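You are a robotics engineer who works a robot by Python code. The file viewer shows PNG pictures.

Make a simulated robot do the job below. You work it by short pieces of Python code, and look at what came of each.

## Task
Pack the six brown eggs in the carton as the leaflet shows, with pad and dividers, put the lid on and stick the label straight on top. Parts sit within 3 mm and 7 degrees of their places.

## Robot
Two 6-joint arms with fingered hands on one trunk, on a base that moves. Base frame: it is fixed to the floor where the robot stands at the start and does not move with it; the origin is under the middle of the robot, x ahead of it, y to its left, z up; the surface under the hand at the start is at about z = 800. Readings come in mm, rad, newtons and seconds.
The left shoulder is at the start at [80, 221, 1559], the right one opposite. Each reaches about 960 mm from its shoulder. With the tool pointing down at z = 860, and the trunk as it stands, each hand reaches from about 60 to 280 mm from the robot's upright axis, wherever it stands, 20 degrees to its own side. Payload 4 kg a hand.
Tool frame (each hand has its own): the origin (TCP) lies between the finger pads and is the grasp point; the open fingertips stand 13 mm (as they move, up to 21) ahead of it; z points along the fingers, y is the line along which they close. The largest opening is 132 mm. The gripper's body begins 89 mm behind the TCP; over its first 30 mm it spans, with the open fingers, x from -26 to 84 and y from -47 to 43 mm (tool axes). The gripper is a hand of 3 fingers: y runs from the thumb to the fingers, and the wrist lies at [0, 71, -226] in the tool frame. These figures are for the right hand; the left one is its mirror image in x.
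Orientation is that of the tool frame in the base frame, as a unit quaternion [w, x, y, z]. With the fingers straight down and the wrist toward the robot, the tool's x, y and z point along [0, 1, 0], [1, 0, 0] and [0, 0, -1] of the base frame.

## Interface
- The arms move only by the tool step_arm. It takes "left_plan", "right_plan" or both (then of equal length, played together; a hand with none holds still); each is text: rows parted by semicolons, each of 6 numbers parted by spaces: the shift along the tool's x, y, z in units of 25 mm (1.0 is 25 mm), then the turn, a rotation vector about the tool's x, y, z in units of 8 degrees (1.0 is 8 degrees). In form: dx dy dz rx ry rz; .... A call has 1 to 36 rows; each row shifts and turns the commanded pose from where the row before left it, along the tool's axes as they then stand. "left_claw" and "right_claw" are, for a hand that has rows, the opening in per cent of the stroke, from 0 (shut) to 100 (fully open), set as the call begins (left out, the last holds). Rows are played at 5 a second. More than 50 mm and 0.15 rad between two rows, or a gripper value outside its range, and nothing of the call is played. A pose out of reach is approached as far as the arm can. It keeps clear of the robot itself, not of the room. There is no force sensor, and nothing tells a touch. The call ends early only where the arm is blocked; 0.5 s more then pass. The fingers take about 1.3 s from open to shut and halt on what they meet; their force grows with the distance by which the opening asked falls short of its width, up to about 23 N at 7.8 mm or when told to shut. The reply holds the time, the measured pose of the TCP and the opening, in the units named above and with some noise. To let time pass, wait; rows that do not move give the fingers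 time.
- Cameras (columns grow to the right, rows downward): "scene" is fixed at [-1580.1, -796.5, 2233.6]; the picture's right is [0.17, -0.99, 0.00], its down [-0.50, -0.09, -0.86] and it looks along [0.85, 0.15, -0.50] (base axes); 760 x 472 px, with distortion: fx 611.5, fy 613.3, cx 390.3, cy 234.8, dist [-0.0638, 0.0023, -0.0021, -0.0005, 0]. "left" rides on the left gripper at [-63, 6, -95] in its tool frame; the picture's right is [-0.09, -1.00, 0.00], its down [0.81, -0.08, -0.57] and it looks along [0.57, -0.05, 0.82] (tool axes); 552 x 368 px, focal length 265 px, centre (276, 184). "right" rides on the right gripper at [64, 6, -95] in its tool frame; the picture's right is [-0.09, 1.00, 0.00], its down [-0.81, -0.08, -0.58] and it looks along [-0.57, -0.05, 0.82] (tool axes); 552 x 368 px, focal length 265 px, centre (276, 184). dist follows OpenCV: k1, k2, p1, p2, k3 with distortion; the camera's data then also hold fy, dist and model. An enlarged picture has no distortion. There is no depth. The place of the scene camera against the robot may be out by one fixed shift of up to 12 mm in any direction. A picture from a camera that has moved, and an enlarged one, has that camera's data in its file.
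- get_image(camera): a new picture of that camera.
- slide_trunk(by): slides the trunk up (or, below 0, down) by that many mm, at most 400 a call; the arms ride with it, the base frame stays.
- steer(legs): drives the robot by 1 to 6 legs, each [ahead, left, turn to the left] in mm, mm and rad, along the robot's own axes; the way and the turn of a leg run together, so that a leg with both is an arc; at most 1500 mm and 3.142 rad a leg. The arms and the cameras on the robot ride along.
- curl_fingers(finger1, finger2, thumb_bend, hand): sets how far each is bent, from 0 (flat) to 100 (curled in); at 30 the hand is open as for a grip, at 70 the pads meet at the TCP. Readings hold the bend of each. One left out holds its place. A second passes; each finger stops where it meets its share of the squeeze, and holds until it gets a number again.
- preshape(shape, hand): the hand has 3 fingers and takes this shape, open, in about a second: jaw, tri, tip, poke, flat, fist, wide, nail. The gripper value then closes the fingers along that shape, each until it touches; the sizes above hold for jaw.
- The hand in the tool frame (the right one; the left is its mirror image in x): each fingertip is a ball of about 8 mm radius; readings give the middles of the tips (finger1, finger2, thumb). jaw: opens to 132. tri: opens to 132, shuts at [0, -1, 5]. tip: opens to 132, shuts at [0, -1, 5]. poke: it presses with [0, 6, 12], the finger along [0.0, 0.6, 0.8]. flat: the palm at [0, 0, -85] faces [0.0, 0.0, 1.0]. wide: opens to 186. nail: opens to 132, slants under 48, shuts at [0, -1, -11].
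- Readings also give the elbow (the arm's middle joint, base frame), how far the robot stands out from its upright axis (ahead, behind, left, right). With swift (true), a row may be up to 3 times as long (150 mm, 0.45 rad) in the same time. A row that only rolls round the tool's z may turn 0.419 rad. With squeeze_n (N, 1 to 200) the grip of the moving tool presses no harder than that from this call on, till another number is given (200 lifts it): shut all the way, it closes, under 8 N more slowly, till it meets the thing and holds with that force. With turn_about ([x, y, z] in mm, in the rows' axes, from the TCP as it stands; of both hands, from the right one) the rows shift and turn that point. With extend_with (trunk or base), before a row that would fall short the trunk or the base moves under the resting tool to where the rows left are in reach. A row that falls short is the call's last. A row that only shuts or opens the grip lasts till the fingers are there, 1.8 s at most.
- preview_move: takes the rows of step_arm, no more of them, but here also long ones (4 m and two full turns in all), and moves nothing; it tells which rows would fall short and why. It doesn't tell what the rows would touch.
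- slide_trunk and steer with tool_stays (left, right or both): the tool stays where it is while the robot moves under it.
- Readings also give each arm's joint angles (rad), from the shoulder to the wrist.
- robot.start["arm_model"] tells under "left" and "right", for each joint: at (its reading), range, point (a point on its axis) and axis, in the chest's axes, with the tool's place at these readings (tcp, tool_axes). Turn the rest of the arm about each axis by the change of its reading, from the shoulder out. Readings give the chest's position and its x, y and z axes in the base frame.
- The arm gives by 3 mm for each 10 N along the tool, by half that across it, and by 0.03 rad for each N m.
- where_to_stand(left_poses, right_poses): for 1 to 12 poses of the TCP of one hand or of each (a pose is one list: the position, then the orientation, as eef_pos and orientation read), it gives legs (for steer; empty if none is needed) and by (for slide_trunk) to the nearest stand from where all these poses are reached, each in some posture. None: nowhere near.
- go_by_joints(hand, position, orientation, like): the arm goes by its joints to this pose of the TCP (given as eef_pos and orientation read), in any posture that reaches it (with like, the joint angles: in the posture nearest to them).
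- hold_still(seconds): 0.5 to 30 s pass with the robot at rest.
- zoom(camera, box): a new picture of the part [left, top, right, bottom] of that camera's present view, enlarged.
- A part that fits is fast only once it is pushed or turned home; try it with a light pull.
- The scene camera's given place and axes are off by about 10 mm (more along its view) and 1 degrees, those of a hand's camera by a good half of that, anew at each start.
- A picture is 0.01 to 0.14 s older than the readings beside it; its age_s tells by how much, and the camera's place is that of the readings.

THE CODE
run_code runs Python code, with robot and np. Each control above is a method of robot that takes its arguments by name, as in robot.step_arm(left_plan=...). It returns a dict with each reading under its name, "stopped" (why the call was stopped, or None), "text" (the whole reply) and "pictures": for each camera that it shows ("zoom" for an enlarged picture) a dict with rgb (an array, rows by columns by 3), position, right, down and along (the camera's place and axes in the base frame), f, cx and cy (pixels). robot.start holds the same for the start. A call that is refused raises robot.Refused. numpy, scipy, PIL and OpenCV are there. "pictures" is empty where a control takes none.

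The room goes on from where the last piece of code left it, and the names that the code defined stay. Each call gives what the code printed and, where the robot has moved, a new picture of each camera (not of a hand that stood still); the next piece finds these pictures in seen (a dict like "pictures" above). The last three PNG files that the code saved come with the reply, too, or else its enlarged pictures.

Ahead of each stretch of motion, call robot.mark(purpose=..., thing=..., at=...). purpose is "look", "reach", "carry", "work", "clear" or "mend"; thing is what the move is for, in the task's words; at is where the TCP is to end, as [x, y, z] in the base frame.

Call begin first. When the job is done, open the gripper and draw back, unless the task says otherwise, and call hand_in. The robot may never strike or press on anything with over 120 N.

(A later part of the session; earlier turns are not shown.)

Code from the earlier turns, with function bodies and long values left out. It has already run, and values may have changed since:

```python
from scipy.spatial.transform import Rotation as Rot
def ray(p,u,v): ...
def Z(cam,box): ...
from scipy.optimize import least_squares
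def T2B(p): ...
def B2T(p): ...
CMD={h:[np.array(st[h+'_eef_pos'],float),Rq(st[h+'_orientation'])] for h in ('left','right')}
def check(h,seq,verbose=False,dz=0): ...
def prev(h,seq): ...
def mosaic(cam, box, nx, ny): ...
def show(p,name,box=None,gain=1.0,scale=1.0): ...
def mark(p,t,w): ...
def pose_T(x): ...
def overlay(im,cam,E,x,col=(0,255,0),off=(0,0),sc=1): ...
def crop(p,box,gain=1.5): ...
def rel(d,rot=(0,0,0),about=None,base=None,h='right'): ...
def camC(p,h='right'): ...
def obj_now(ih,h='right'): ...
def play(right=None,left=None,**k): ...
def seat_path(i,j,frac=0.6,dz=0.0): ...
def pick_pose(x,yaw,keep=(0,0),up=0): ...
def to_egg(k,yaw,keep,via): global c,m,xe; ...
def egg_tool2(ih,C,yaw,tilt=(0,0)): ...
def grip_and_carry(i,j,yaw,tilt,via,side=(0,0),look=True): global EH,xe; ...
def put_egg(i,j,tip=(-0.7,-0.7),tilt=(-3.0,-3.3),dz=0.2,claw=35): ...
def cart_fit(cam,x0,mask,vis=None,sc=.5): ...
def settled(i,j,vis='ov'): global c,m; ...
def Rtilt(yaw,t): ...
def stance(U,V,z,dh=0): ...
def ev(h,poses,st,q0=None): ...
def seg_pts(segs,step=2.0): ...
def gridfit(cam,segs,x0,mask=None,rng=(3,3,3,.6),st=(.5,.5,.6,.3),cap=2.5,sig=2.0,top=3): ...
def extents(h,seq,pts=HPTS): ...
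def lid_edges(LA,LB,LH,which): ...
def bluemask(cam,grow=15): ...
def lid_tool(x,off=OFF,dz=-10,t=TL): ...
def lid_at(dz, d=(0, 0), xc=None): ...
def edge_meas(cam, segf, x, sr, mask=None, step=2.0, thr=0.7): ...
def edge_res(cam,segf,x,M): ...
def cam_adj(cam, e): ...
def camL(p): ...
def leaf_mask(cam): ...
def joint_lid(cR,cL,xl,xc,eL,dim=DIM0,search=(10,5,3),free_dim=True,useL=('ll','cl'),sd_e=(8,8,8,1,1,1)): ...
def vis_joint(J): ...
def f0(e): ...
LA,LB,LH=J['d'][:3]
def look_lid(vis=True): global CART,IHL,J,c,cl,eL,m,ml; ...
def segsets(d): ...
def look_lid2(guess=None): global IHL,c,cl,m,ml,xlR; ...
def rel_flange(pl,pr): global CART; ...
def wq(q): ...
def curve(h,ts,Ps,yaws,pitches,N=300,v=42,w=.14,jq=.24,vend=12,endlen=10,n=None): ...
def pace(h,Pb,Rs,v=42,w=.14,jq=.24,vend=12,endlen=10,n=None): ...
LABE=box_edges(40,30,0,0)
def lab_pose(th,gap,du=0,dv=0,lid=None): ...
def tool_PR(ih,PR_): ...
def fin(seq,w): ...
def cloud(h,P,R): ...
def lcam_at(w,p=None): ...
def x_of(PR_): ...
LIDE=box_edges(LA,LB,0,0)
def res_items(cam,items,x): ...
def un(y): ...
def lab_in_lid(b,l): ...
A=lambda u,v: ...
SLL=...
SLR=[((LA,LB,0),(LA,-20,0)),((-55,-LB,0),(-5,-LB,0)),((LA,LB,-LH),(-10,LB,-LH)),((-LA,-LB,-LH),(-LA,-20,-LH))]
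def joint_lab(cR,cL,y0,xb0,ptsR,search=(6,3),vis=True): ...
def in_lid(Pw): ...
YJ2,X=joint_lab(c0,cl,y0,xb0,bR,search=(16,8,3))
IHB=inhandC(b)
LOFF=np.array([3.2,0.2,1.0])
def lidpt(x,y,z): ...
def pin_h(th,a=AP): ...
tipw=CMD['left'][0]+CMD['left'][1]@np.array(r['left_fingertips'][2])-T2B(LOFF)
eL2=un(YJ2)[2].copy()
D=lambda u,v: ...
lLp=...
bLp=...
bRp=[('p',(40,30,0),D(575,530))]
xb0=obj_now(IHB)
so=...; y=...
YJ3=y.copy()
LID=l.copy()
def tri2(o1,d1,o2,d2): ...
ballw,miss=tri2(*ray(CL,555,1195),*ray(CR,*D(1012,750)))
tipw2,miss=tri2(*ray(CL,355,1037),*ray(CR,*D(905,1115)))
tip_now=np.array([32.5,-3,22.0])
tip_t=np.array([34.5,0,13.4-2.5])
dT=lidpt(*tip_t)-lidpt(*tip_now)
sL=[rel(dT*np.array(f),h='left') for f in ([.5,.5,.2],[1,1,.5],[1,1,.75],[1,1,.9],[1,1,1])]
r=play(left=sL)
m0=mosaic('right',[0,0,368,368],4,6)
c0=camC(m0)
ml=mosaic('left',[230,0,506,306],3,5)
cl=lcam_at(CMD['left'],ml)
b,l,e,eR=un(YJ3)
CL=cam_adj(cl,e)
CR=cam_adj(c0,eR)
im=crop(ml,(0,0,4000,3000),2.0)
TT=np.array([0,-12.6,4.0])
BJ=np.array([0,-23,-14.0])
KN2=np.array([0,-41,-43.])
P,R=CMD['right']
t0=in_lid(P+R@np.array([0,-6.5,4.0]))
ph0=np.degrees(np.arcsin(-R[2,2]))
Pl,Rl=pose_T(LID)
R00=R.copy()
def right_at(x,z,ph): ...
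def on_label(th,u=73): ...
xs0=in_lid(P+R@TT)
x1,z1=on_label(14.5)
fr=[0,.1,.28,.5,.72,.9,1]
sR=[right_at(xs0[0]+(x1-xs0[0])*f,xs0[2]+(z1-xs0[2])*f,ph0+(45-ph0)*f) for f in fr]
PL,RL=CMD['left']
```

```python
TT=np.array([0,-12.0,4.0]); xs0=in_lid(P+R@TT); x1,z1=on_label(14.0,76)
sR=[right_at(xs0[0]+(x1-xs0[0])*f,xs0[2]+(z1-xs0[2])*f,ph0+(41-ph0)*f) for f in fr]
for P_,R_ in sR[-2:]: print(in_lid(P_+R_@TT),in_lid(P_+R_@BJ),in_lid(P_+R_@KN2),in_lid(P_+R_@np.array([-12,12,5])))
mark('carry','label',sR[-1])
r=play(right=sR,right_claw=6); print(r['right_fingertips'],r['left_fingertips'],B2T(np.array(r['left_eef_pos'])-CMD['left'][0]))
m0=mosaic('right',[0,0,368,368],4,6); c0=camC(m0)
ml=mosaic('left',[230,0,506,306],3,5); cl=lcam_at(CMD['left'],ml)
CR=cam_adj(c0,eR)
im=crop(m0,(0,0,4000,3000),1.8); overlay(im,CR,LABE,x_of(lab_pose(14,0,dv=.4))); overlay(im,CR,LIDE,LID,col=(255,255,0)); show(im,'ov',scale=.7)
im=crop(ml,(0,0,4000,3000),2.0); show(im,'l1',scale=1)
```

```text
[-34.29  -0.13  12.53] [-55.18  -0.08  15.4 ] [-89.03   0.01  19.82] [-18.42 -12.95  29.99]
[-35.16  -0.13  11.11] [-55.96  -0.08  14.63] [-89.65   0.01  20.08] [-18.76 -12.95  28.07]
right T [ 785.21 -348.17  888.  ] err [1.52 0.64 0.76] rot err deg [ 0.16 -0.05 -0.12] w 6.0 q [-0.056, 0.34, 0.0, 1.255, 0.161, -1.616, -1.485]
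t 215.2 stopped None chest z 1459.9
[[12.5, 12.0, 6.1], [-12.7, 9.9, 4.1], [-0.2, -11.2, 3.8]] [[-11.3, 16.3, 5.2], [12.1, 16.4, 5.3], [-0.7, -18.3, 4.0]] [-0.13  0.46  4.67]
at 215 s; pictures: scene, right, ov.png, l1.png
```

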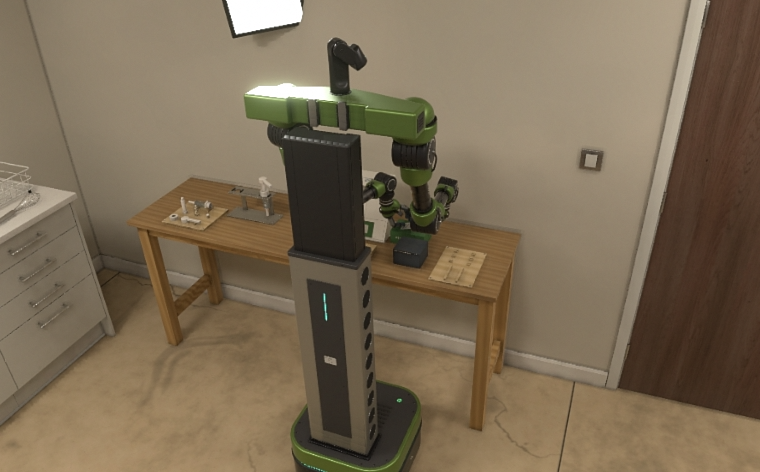

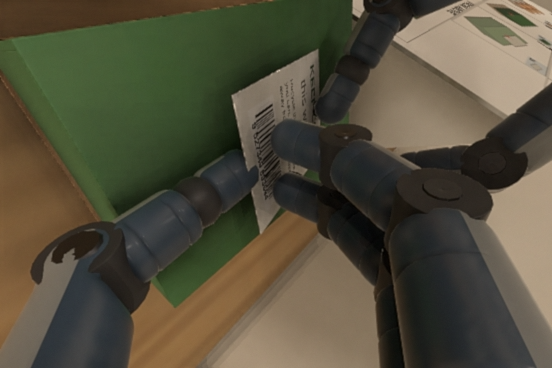

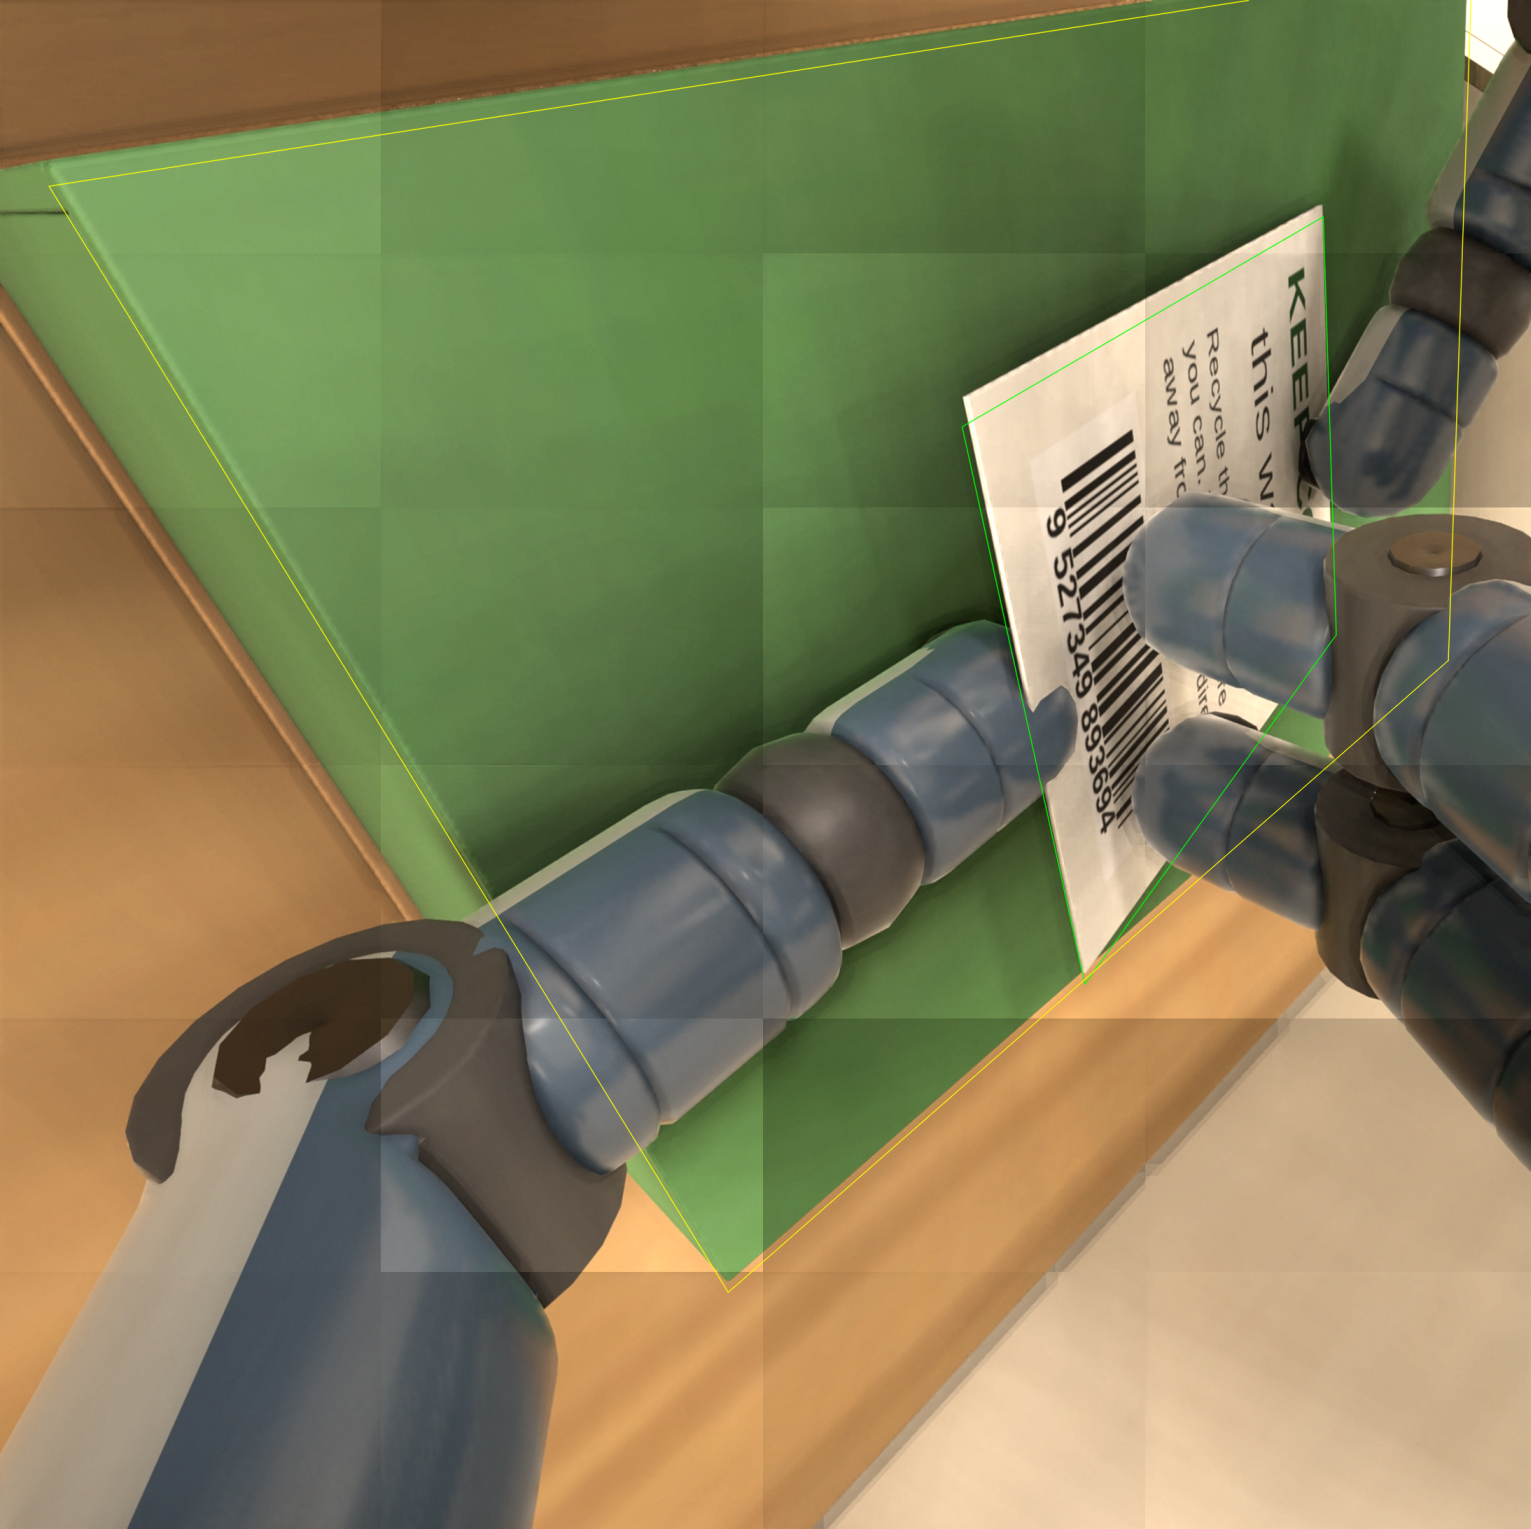

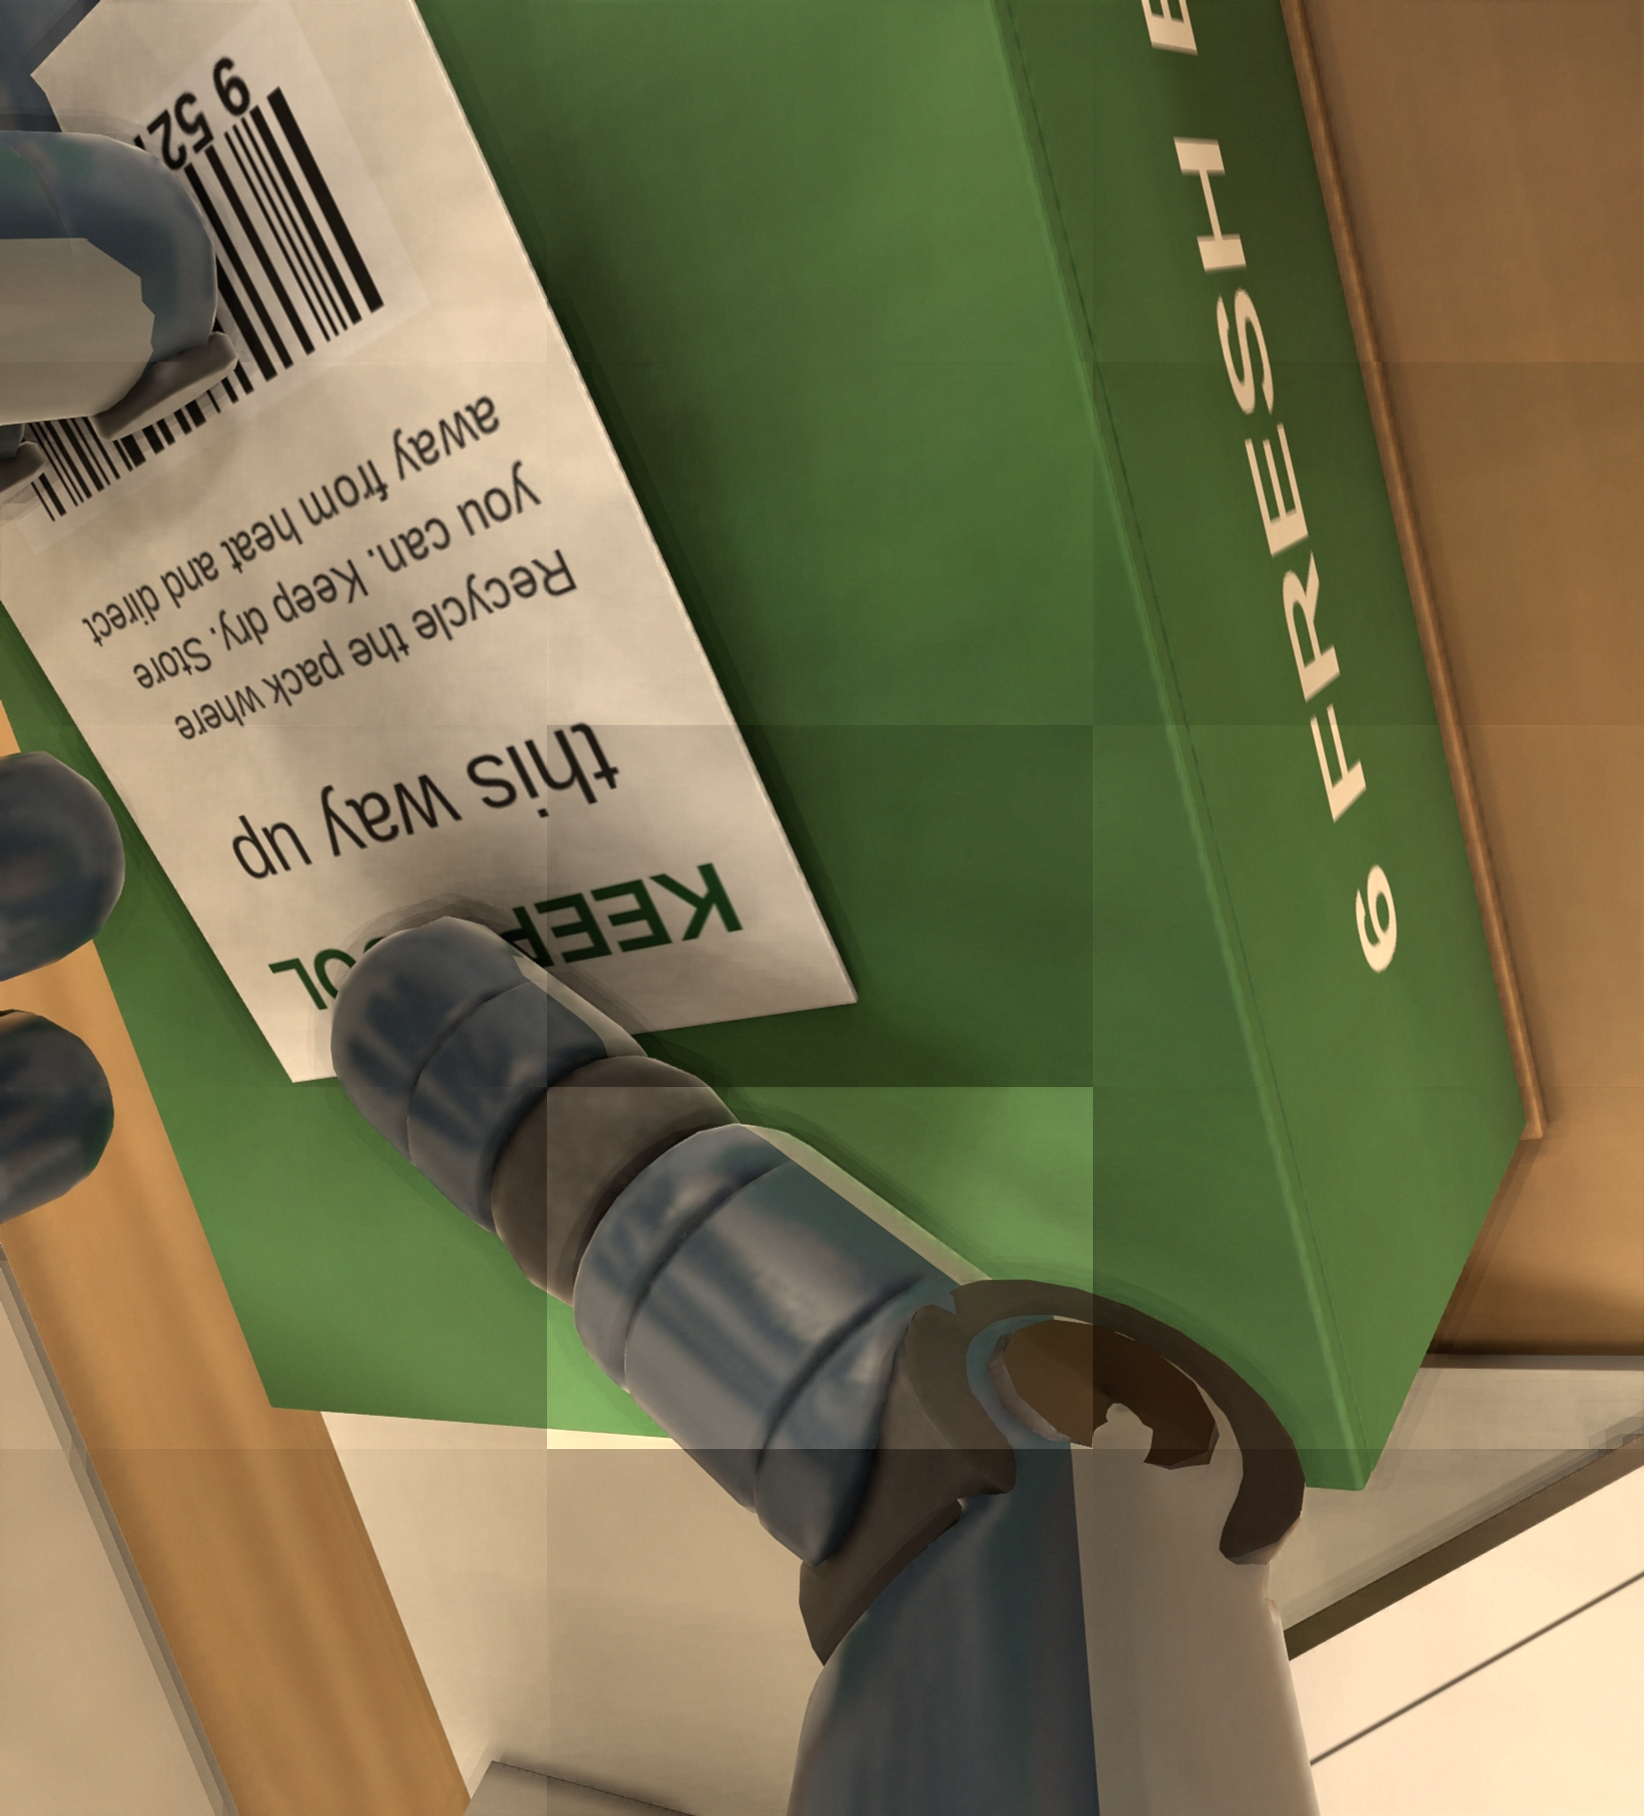

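```python
A=lambda u,v:np.array([u,v])/.7
lRp=[('p',(-LA,LB,0),A(51,161)),('p',(-LA,-LB,0),A(728,1281)),('l',(-LA,LB,0),(LA,LB,0),A(1150,3)),('l',(-LA,-LB,0),(LA,-LB,0),A(1190,876)),('l',(LA,LB,0),(LA,-LB,0),A(1465,60)),('l',(-LA,LB,-LH),(-LA,-LB,-LH),A(415,905))]
bRp=[('p',(40,30,0),A(1322,205)),('p',(-40,30,0),A(967,396)),('p',(-40,-30,0),A(1086,975))]
lLp=[('p',(LA,-LB,0),(272,1407)),('p',(LA,LB,0),(1362,1491)),('p',(LA,LB,-LH),(1526,1127)),('l',(LA,-LB,0),(-LA,-LB,0),(95,942)),('l',(LA,LB,-LH),(-LA,LB,-LH),(1279,2)),('l',(LA,LB,0),(-LA,LB,0),(993,2))]
bLp=[('p',(40,30,0),(855,999)),('p',(40,-30,0),(293,1081)),('l',(40,30,0),(-40,30,0),(410,2)),('l',(40,-30,0),(-40,-30,0),(2,603)),('l',(-40,30,0),(-40,-30,0),(32,73))]
y=YJ3.copy(); y[:6]=x_of(lab_pose(14,0))
def f(y):
    b,l,e,eR=un(y);CL=cam_adj(cl,e);CR=cam_adj(c0,eR)
    return np.r_[res_items(CL,lLp,l)/2,res_items(CL,bLp,b)/2,res_items(CR,bRp,b)/2,res_items(CR,lRp,l)/3,(e-YJ3[10:16])/[5,5,5,1,1,1],eR[3:5]/.3]
so=least_squares(f,y,loss='soft_l1'); y=so.x; b,l,e,eR=un(y); print(so.fun.round(1),l,e,eR); X=lab_in_lid(b,l); YJ4=y.copy()
```

```text
[ 0.9 -0.6  0.7  0.5 -0.5  0.3  0.2 -0.3 -0.8  0.2 -0.  -0.5 -0.   0.3  0.4  0.5  0.   0.4  0.2  0.6  0.3 -2.7 -0.6 -0.2 -0.2  0.2  0.2  0.1  0.2
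 -0.7  0.2 -0.1  0.8  0.5 -0.4  0.   0.1  0.2] [ 782.33 -317.41  864.47    0.      0.     89.69] [-7.71  0.58  4.79 -0.34 -0.55 -0.09] [0.   0.   0.   0.02 0.05 0.  ]
label corners in lid frame (x left, y toward robot)
 [[ 40.25  30.2    0.27]
 [ 39.7  -29.8    0.54]
 [-37.27  31.    20.03]
 [-37.82 -28.99  20.31]] 
far edge middle [39.97  0.2   0.4 ] yaw -0.53 tilt 14.3
at 215 s; pictures: none, as the robot has not moved
```

```python
LID=l.copy()
sR=[right_at(*a) for a in ((-37.5,11.6,41),(-41.5,12.3,41),(-46.5,13,41),(-53,15,41),(-64,22,42),(-80,37,45),(-94,52,48),(-100,59,49))]
check('right',sR); mark('clear','label',sR[-1])
r=play(right=sR); print(r['left_fingertips'],B2T(np.array(r['left_eef_pos'])-CMD['left'][0]))
m0=mosaic('right',[46,0,414,306],4,5); c0=camC(m0)
ml=mosaic('left',[230,0,506,306],3,5); cl=lcam_at(CMD['left'],ml)
CR=cam_adj(c0,eR)
im=crop(m0,(0,0,4000,3000),1.8); overlay(im,CR,LABE,x_of(lab_pose(0,0))); overlay(im,CR,LIDE,LID,col=(255,255,0)); show(im,'ov',scale=.8)
im=crop(ml,(0,0,4000,3000),2.0); show(im,'l1',scale=1)
```

```text
right 8 rows; min margin 0.20 max step 0.06 end q [ 0.02  0.34  0.    1.42  0.02 -1.81 -1.56]
right T [ 785.56 -411.65  933.9 ] err [ 2.14  0.43 -0.44] rot err deg [ 0.07 -0.17 -0.05] w 7.8 q [0.01, 0.337, 0.0, 1.44, 0.017, -1.81, -1.553]
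t 217.4 stopped None chest z 1459.9
[[-12.2, 15.8, 6.5], [12.1, 16.4, 5.3], [0.3, -17.8, 4.8]] [-1.6   0.67  2.67]
at 217 s; pictures: scene, right, ov.png, l1.png
```

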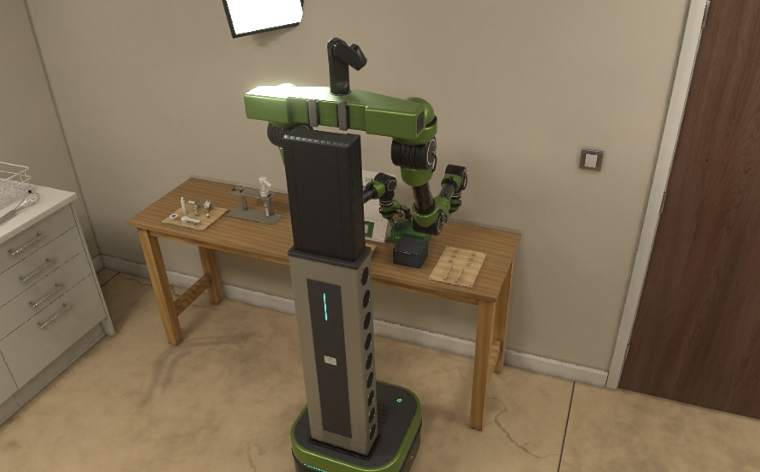

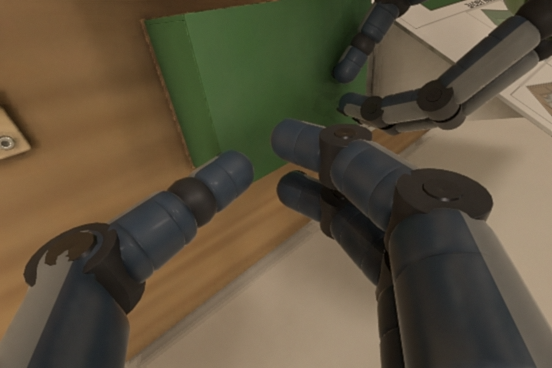

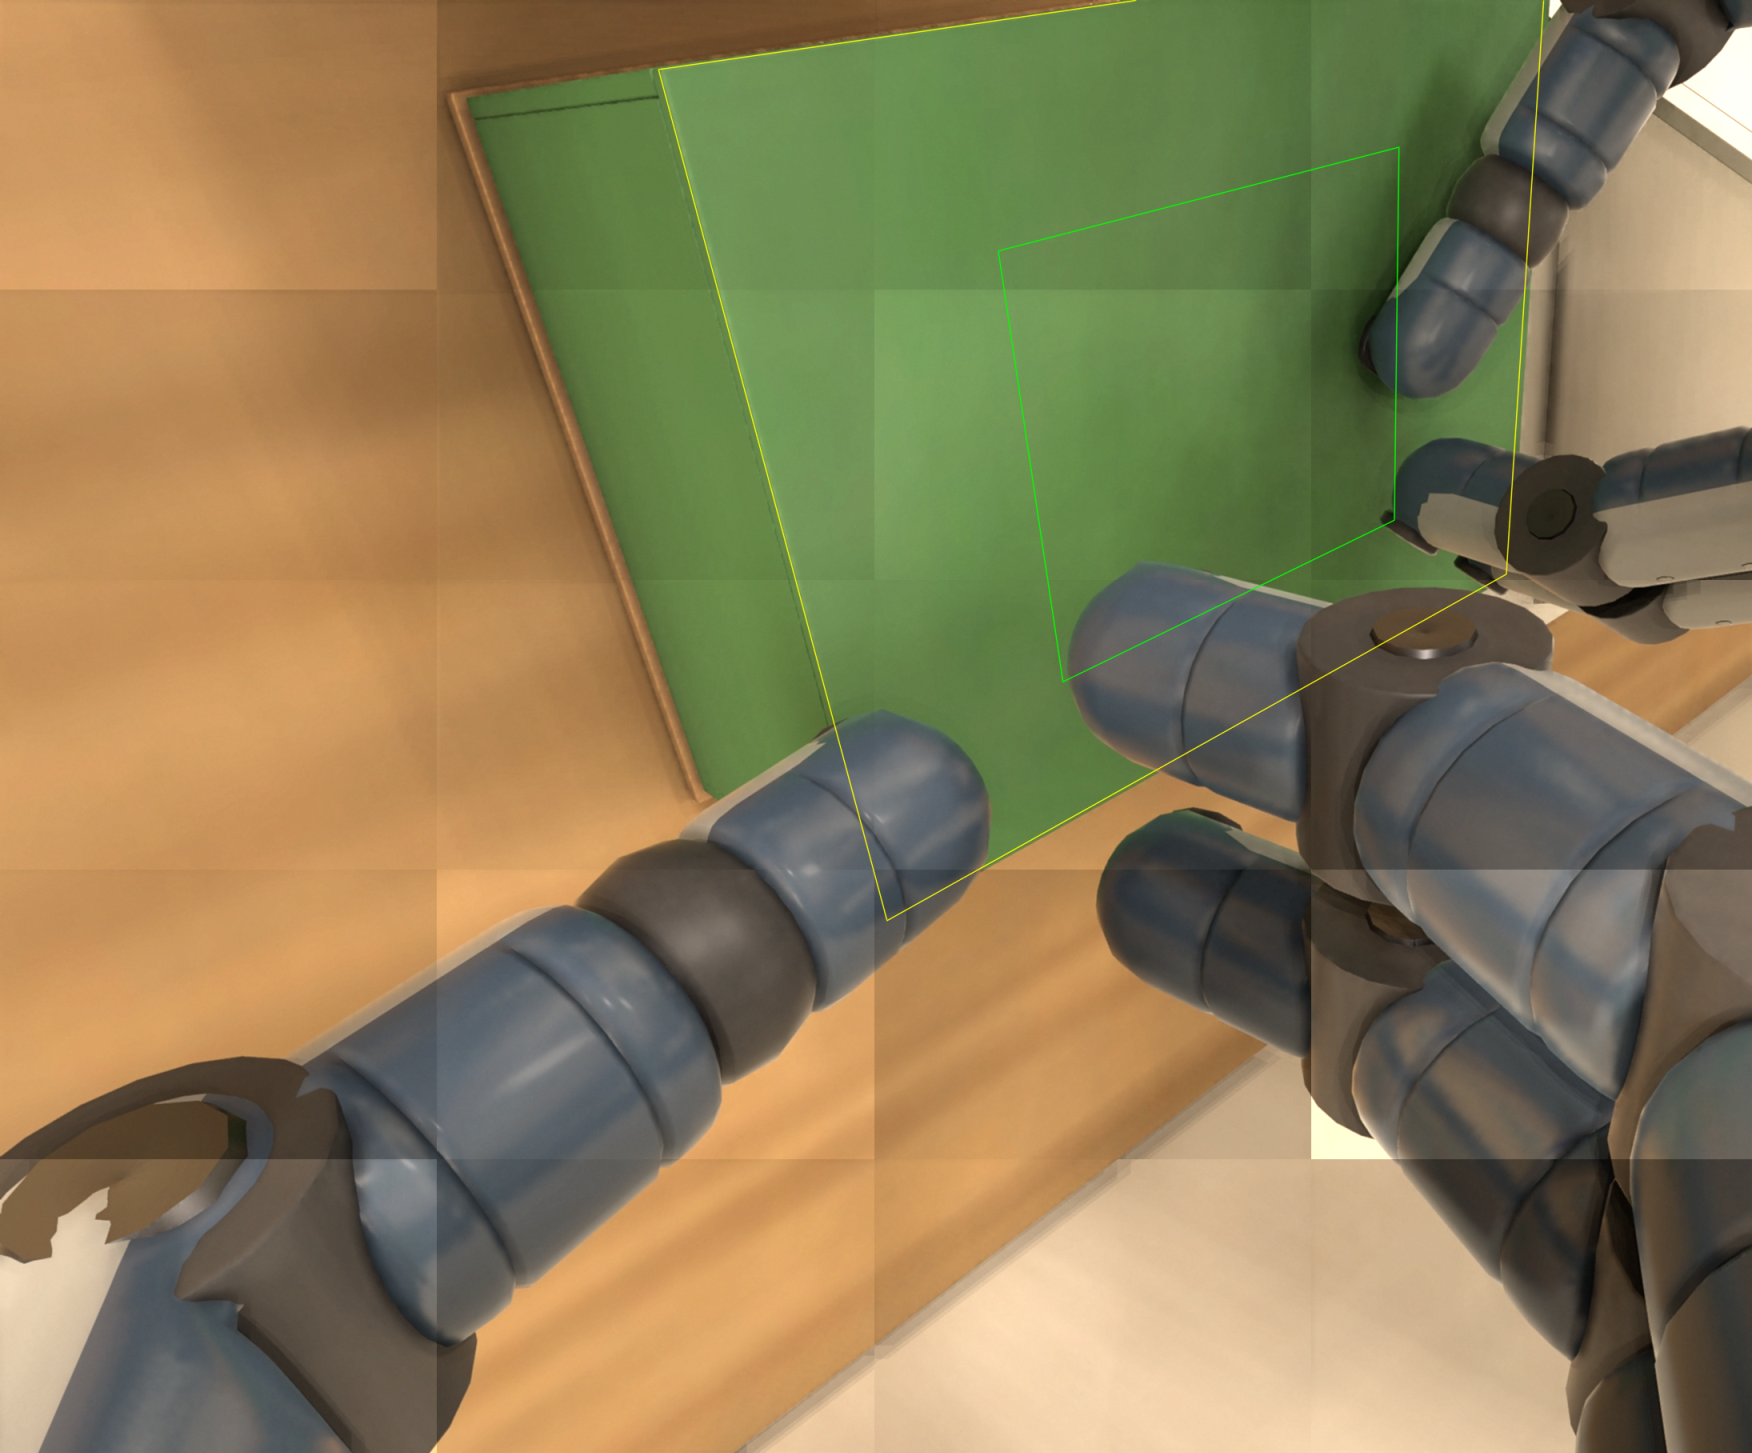

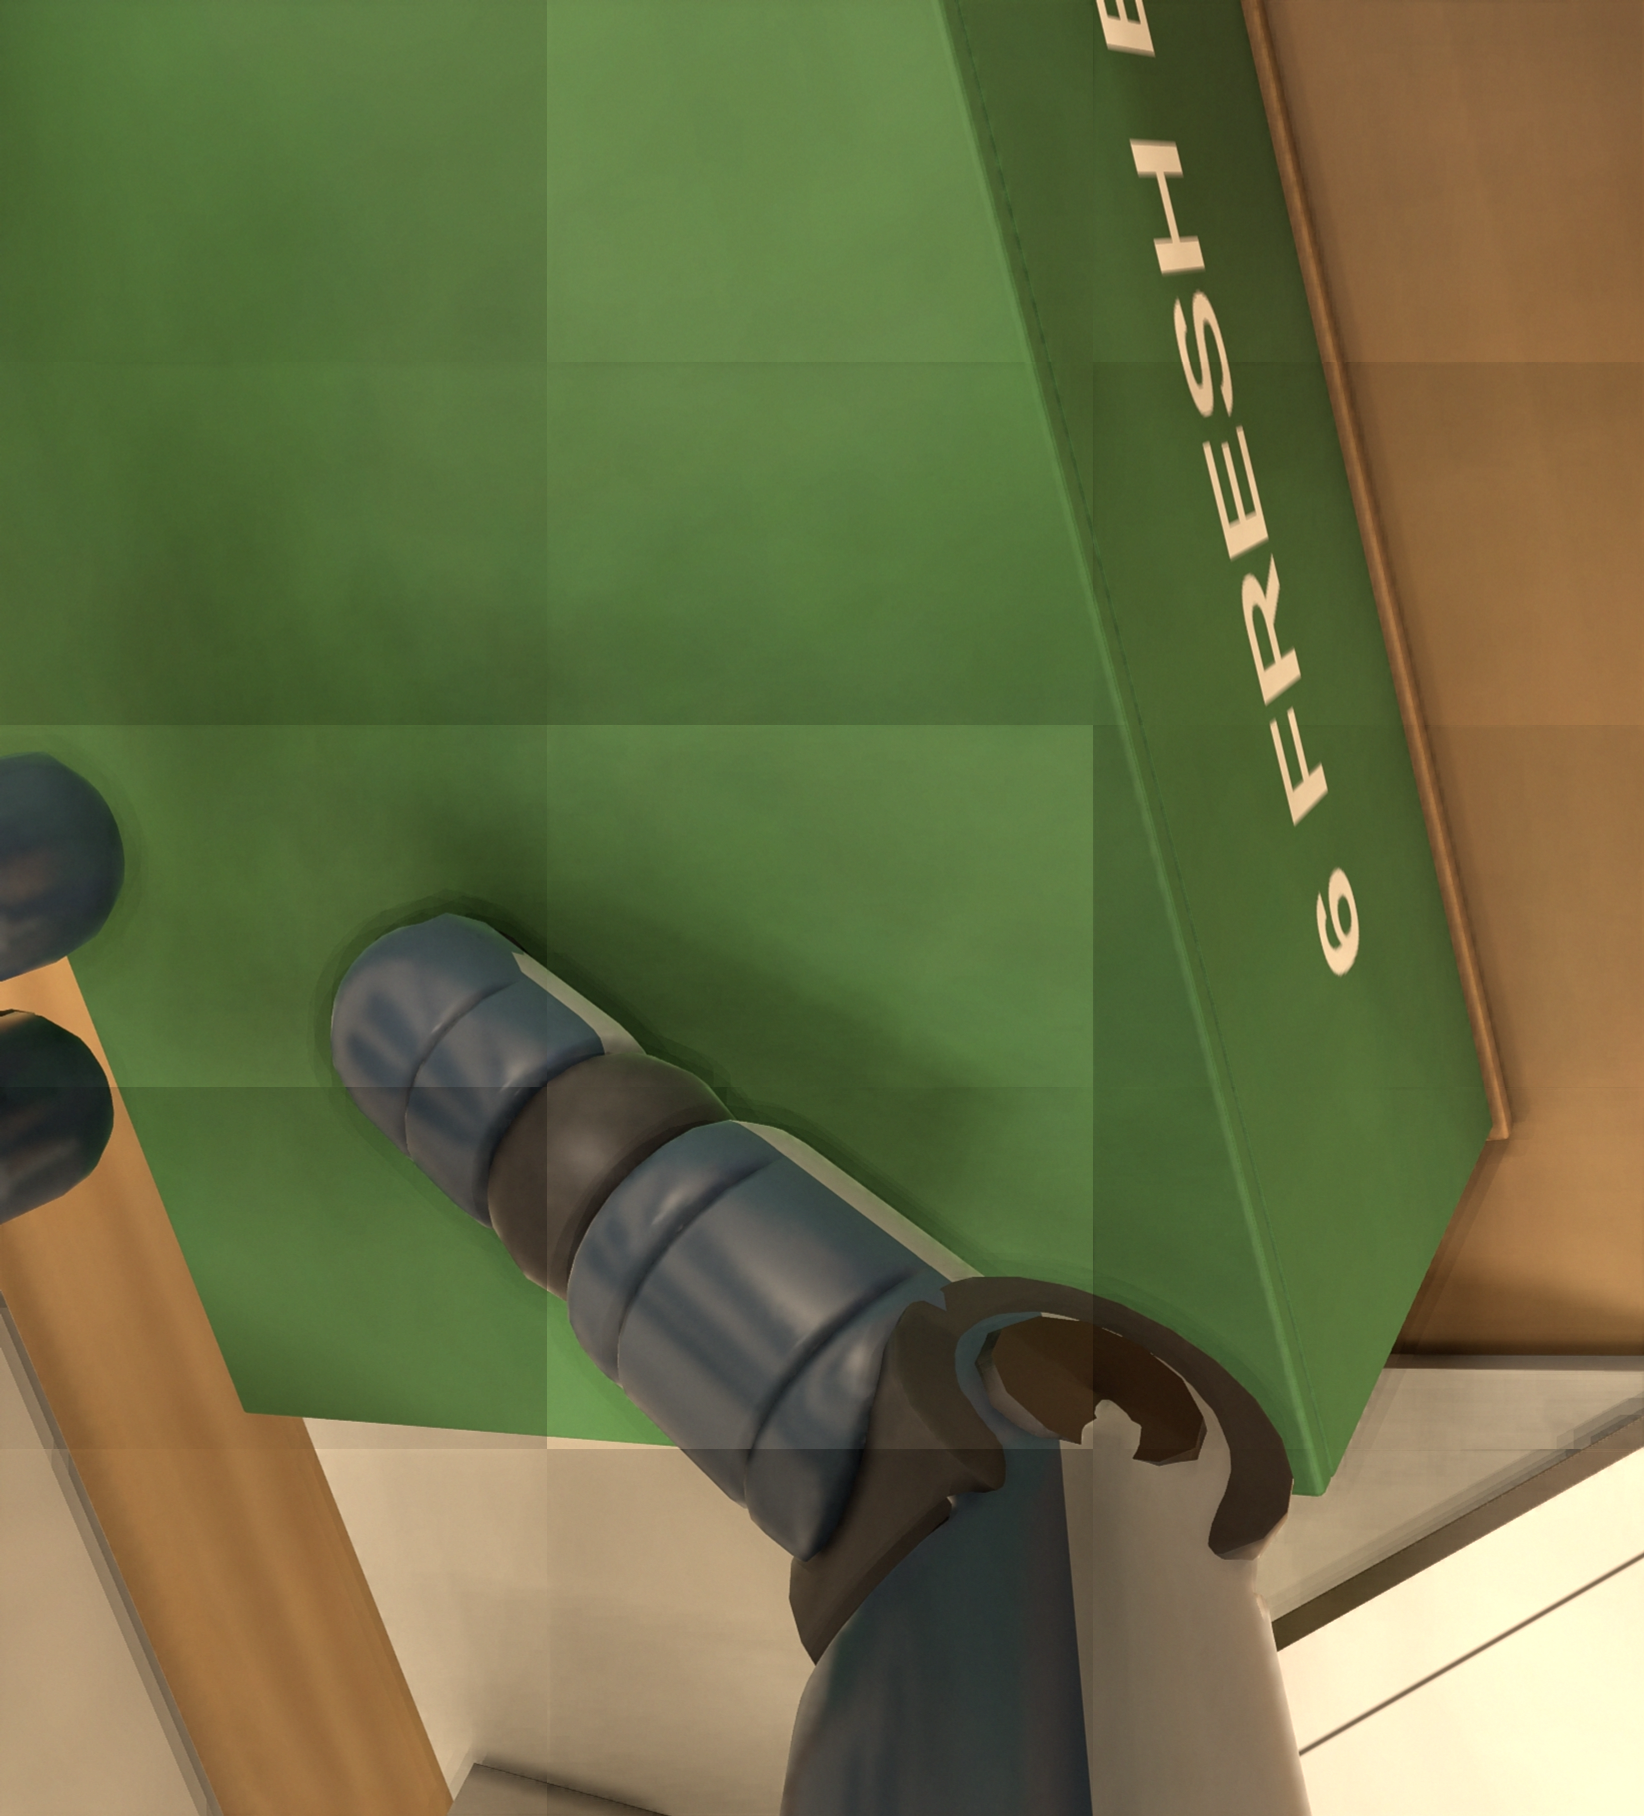

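```python
ms=mosaic('scene',[330,150,582,306],2,2); show(crop(ms,(0,0,4000,3000),1.4),'s1',scale=1.2)
g=robot.get_image(camera='left')['pictures']['left']; show(crop(g,(0,0,4000,3000),2.0),'l1',scale=2.5)
z=Z('scene',[100,250,600,472]); show(crop(z,(0,0,4000,3000),1.4),'s2',scale=2)
```

```text
at 217 s; pictures: s1.png, l1.png, s2.png
```

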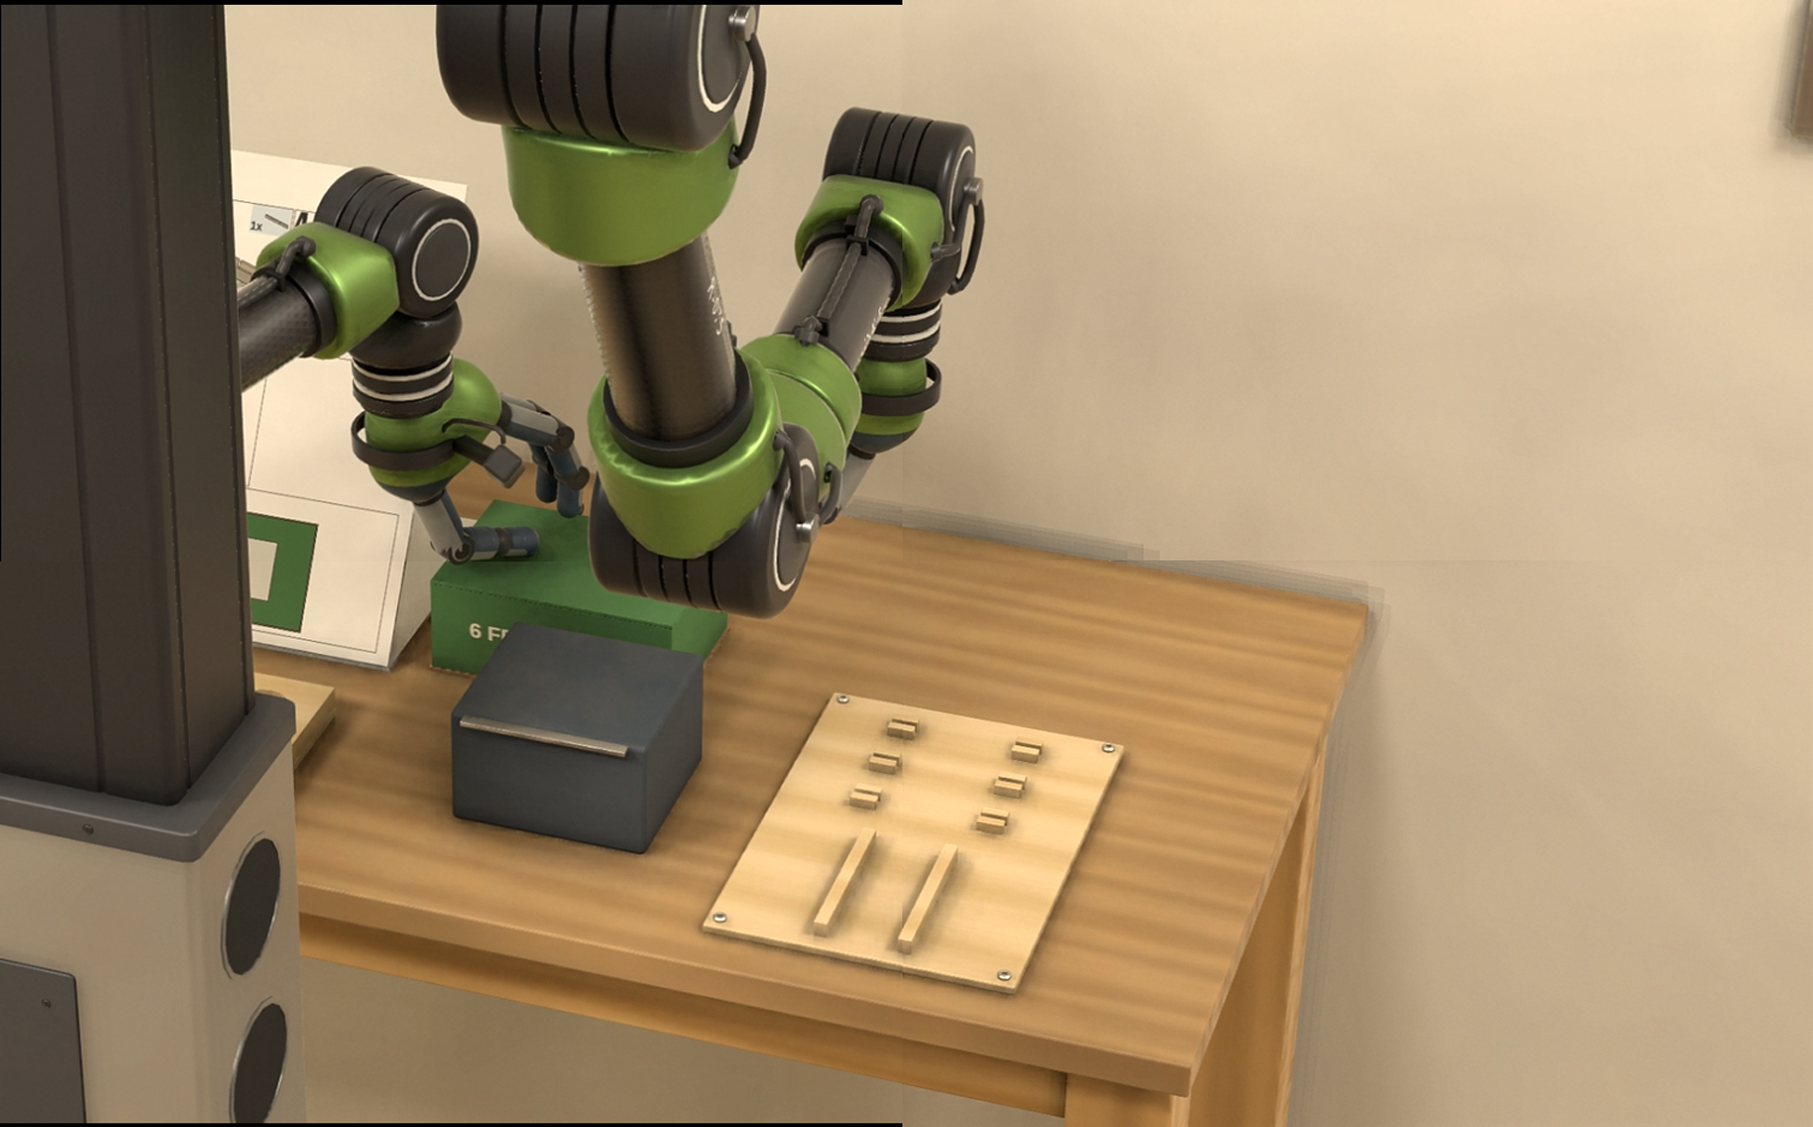

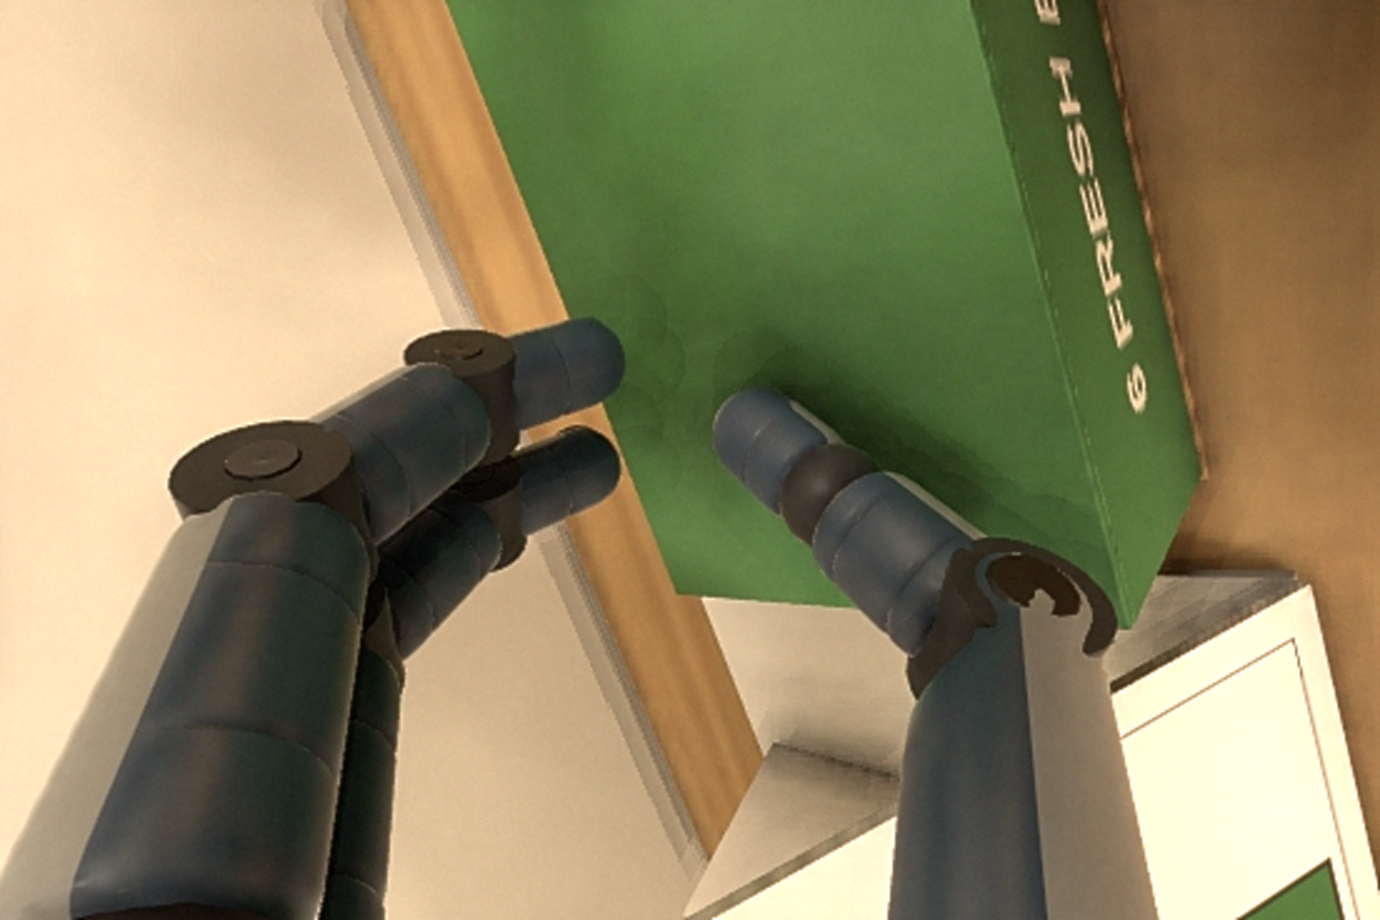

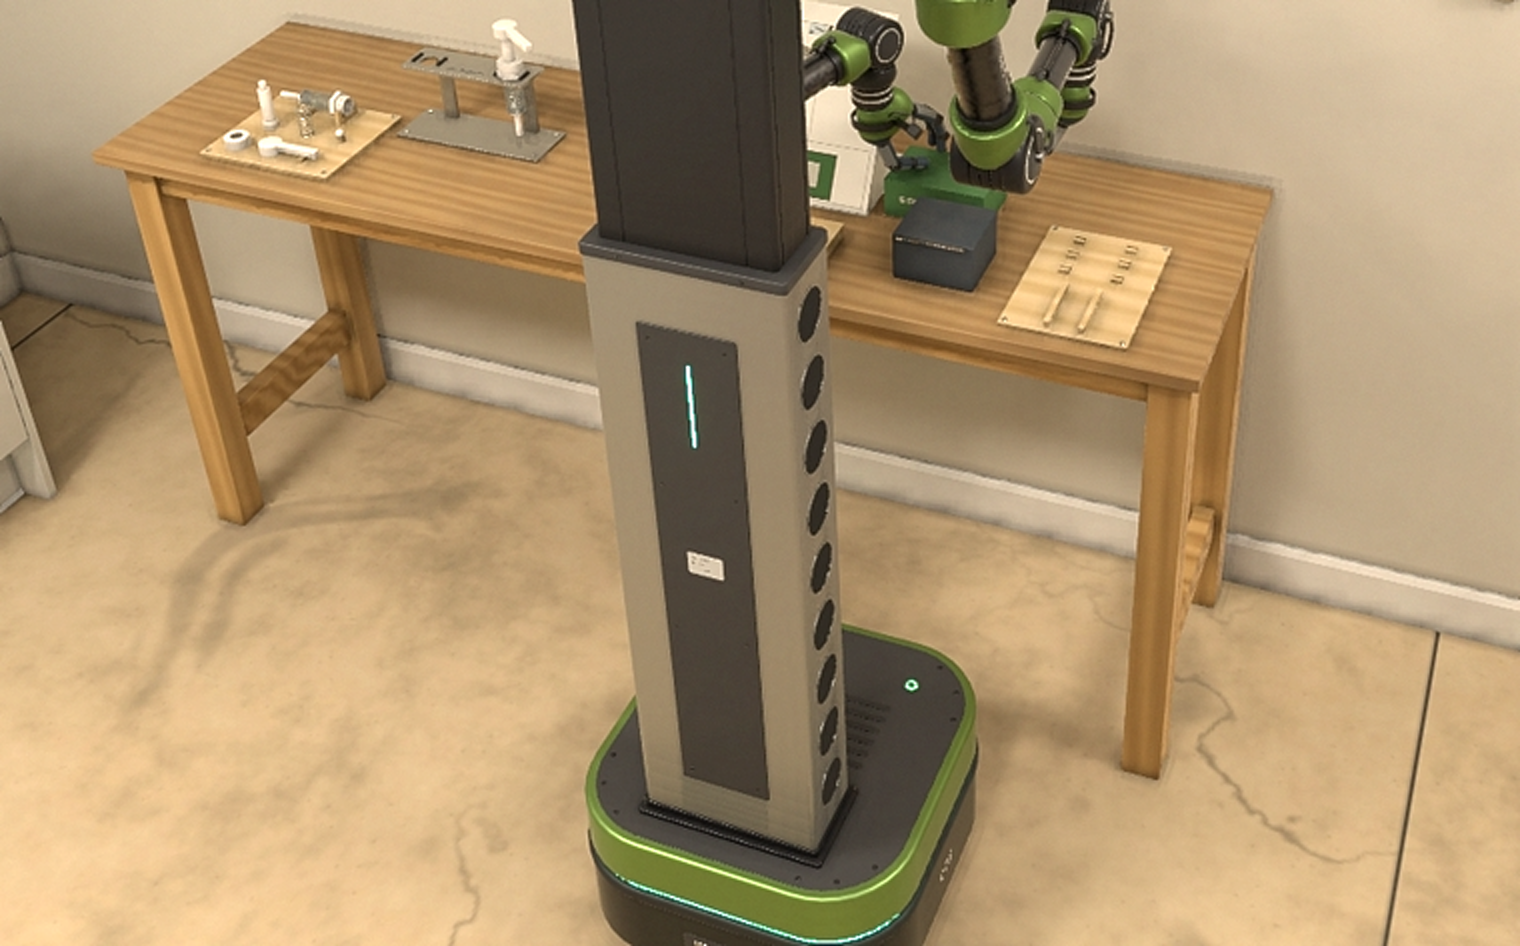

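```python
mark('clear','label',rel([-10,6,34],h='left'))
sL=[rel(d,h='left') for d in ([0,0,1.5],[0,0,4],[0,0,8],[-2,1,15],[-6,4,26],[-10,6,34])]
r=play(left=sL); print(r['left_fingertips'])
m0=mosaic('right',[138,0,414,245],3,4); c0=camC(m0); CR=cam_adj(c0,eR)
im=crop(m0,(0,0,4000,3000),1.8); show(im,'ov',scale=1)
g=robot.get_image(camera='left')['pictures']['left']; show(crop(g,(0,0,4000,3000),2.0),'l1',scale=2.5)
```

```text
left T [ 778.45 -280.26  920.4 ] err [-2.65  0.91 -0.73] rot err deg [-0.13 -0.03 -0.24] w 14.4 q [-0.379, 0.169, 0.0, 1.627, 0.009, -1.756, -0.239]
t 219.1 stopped None chest z 1461.8
[[-12.2, 15.8, 6.5], [12.1, 16.4, 5.3], [0.3, -17.8, 4.8]]
at 219 s; pictures: scene, left, ov.png, l1.png
```

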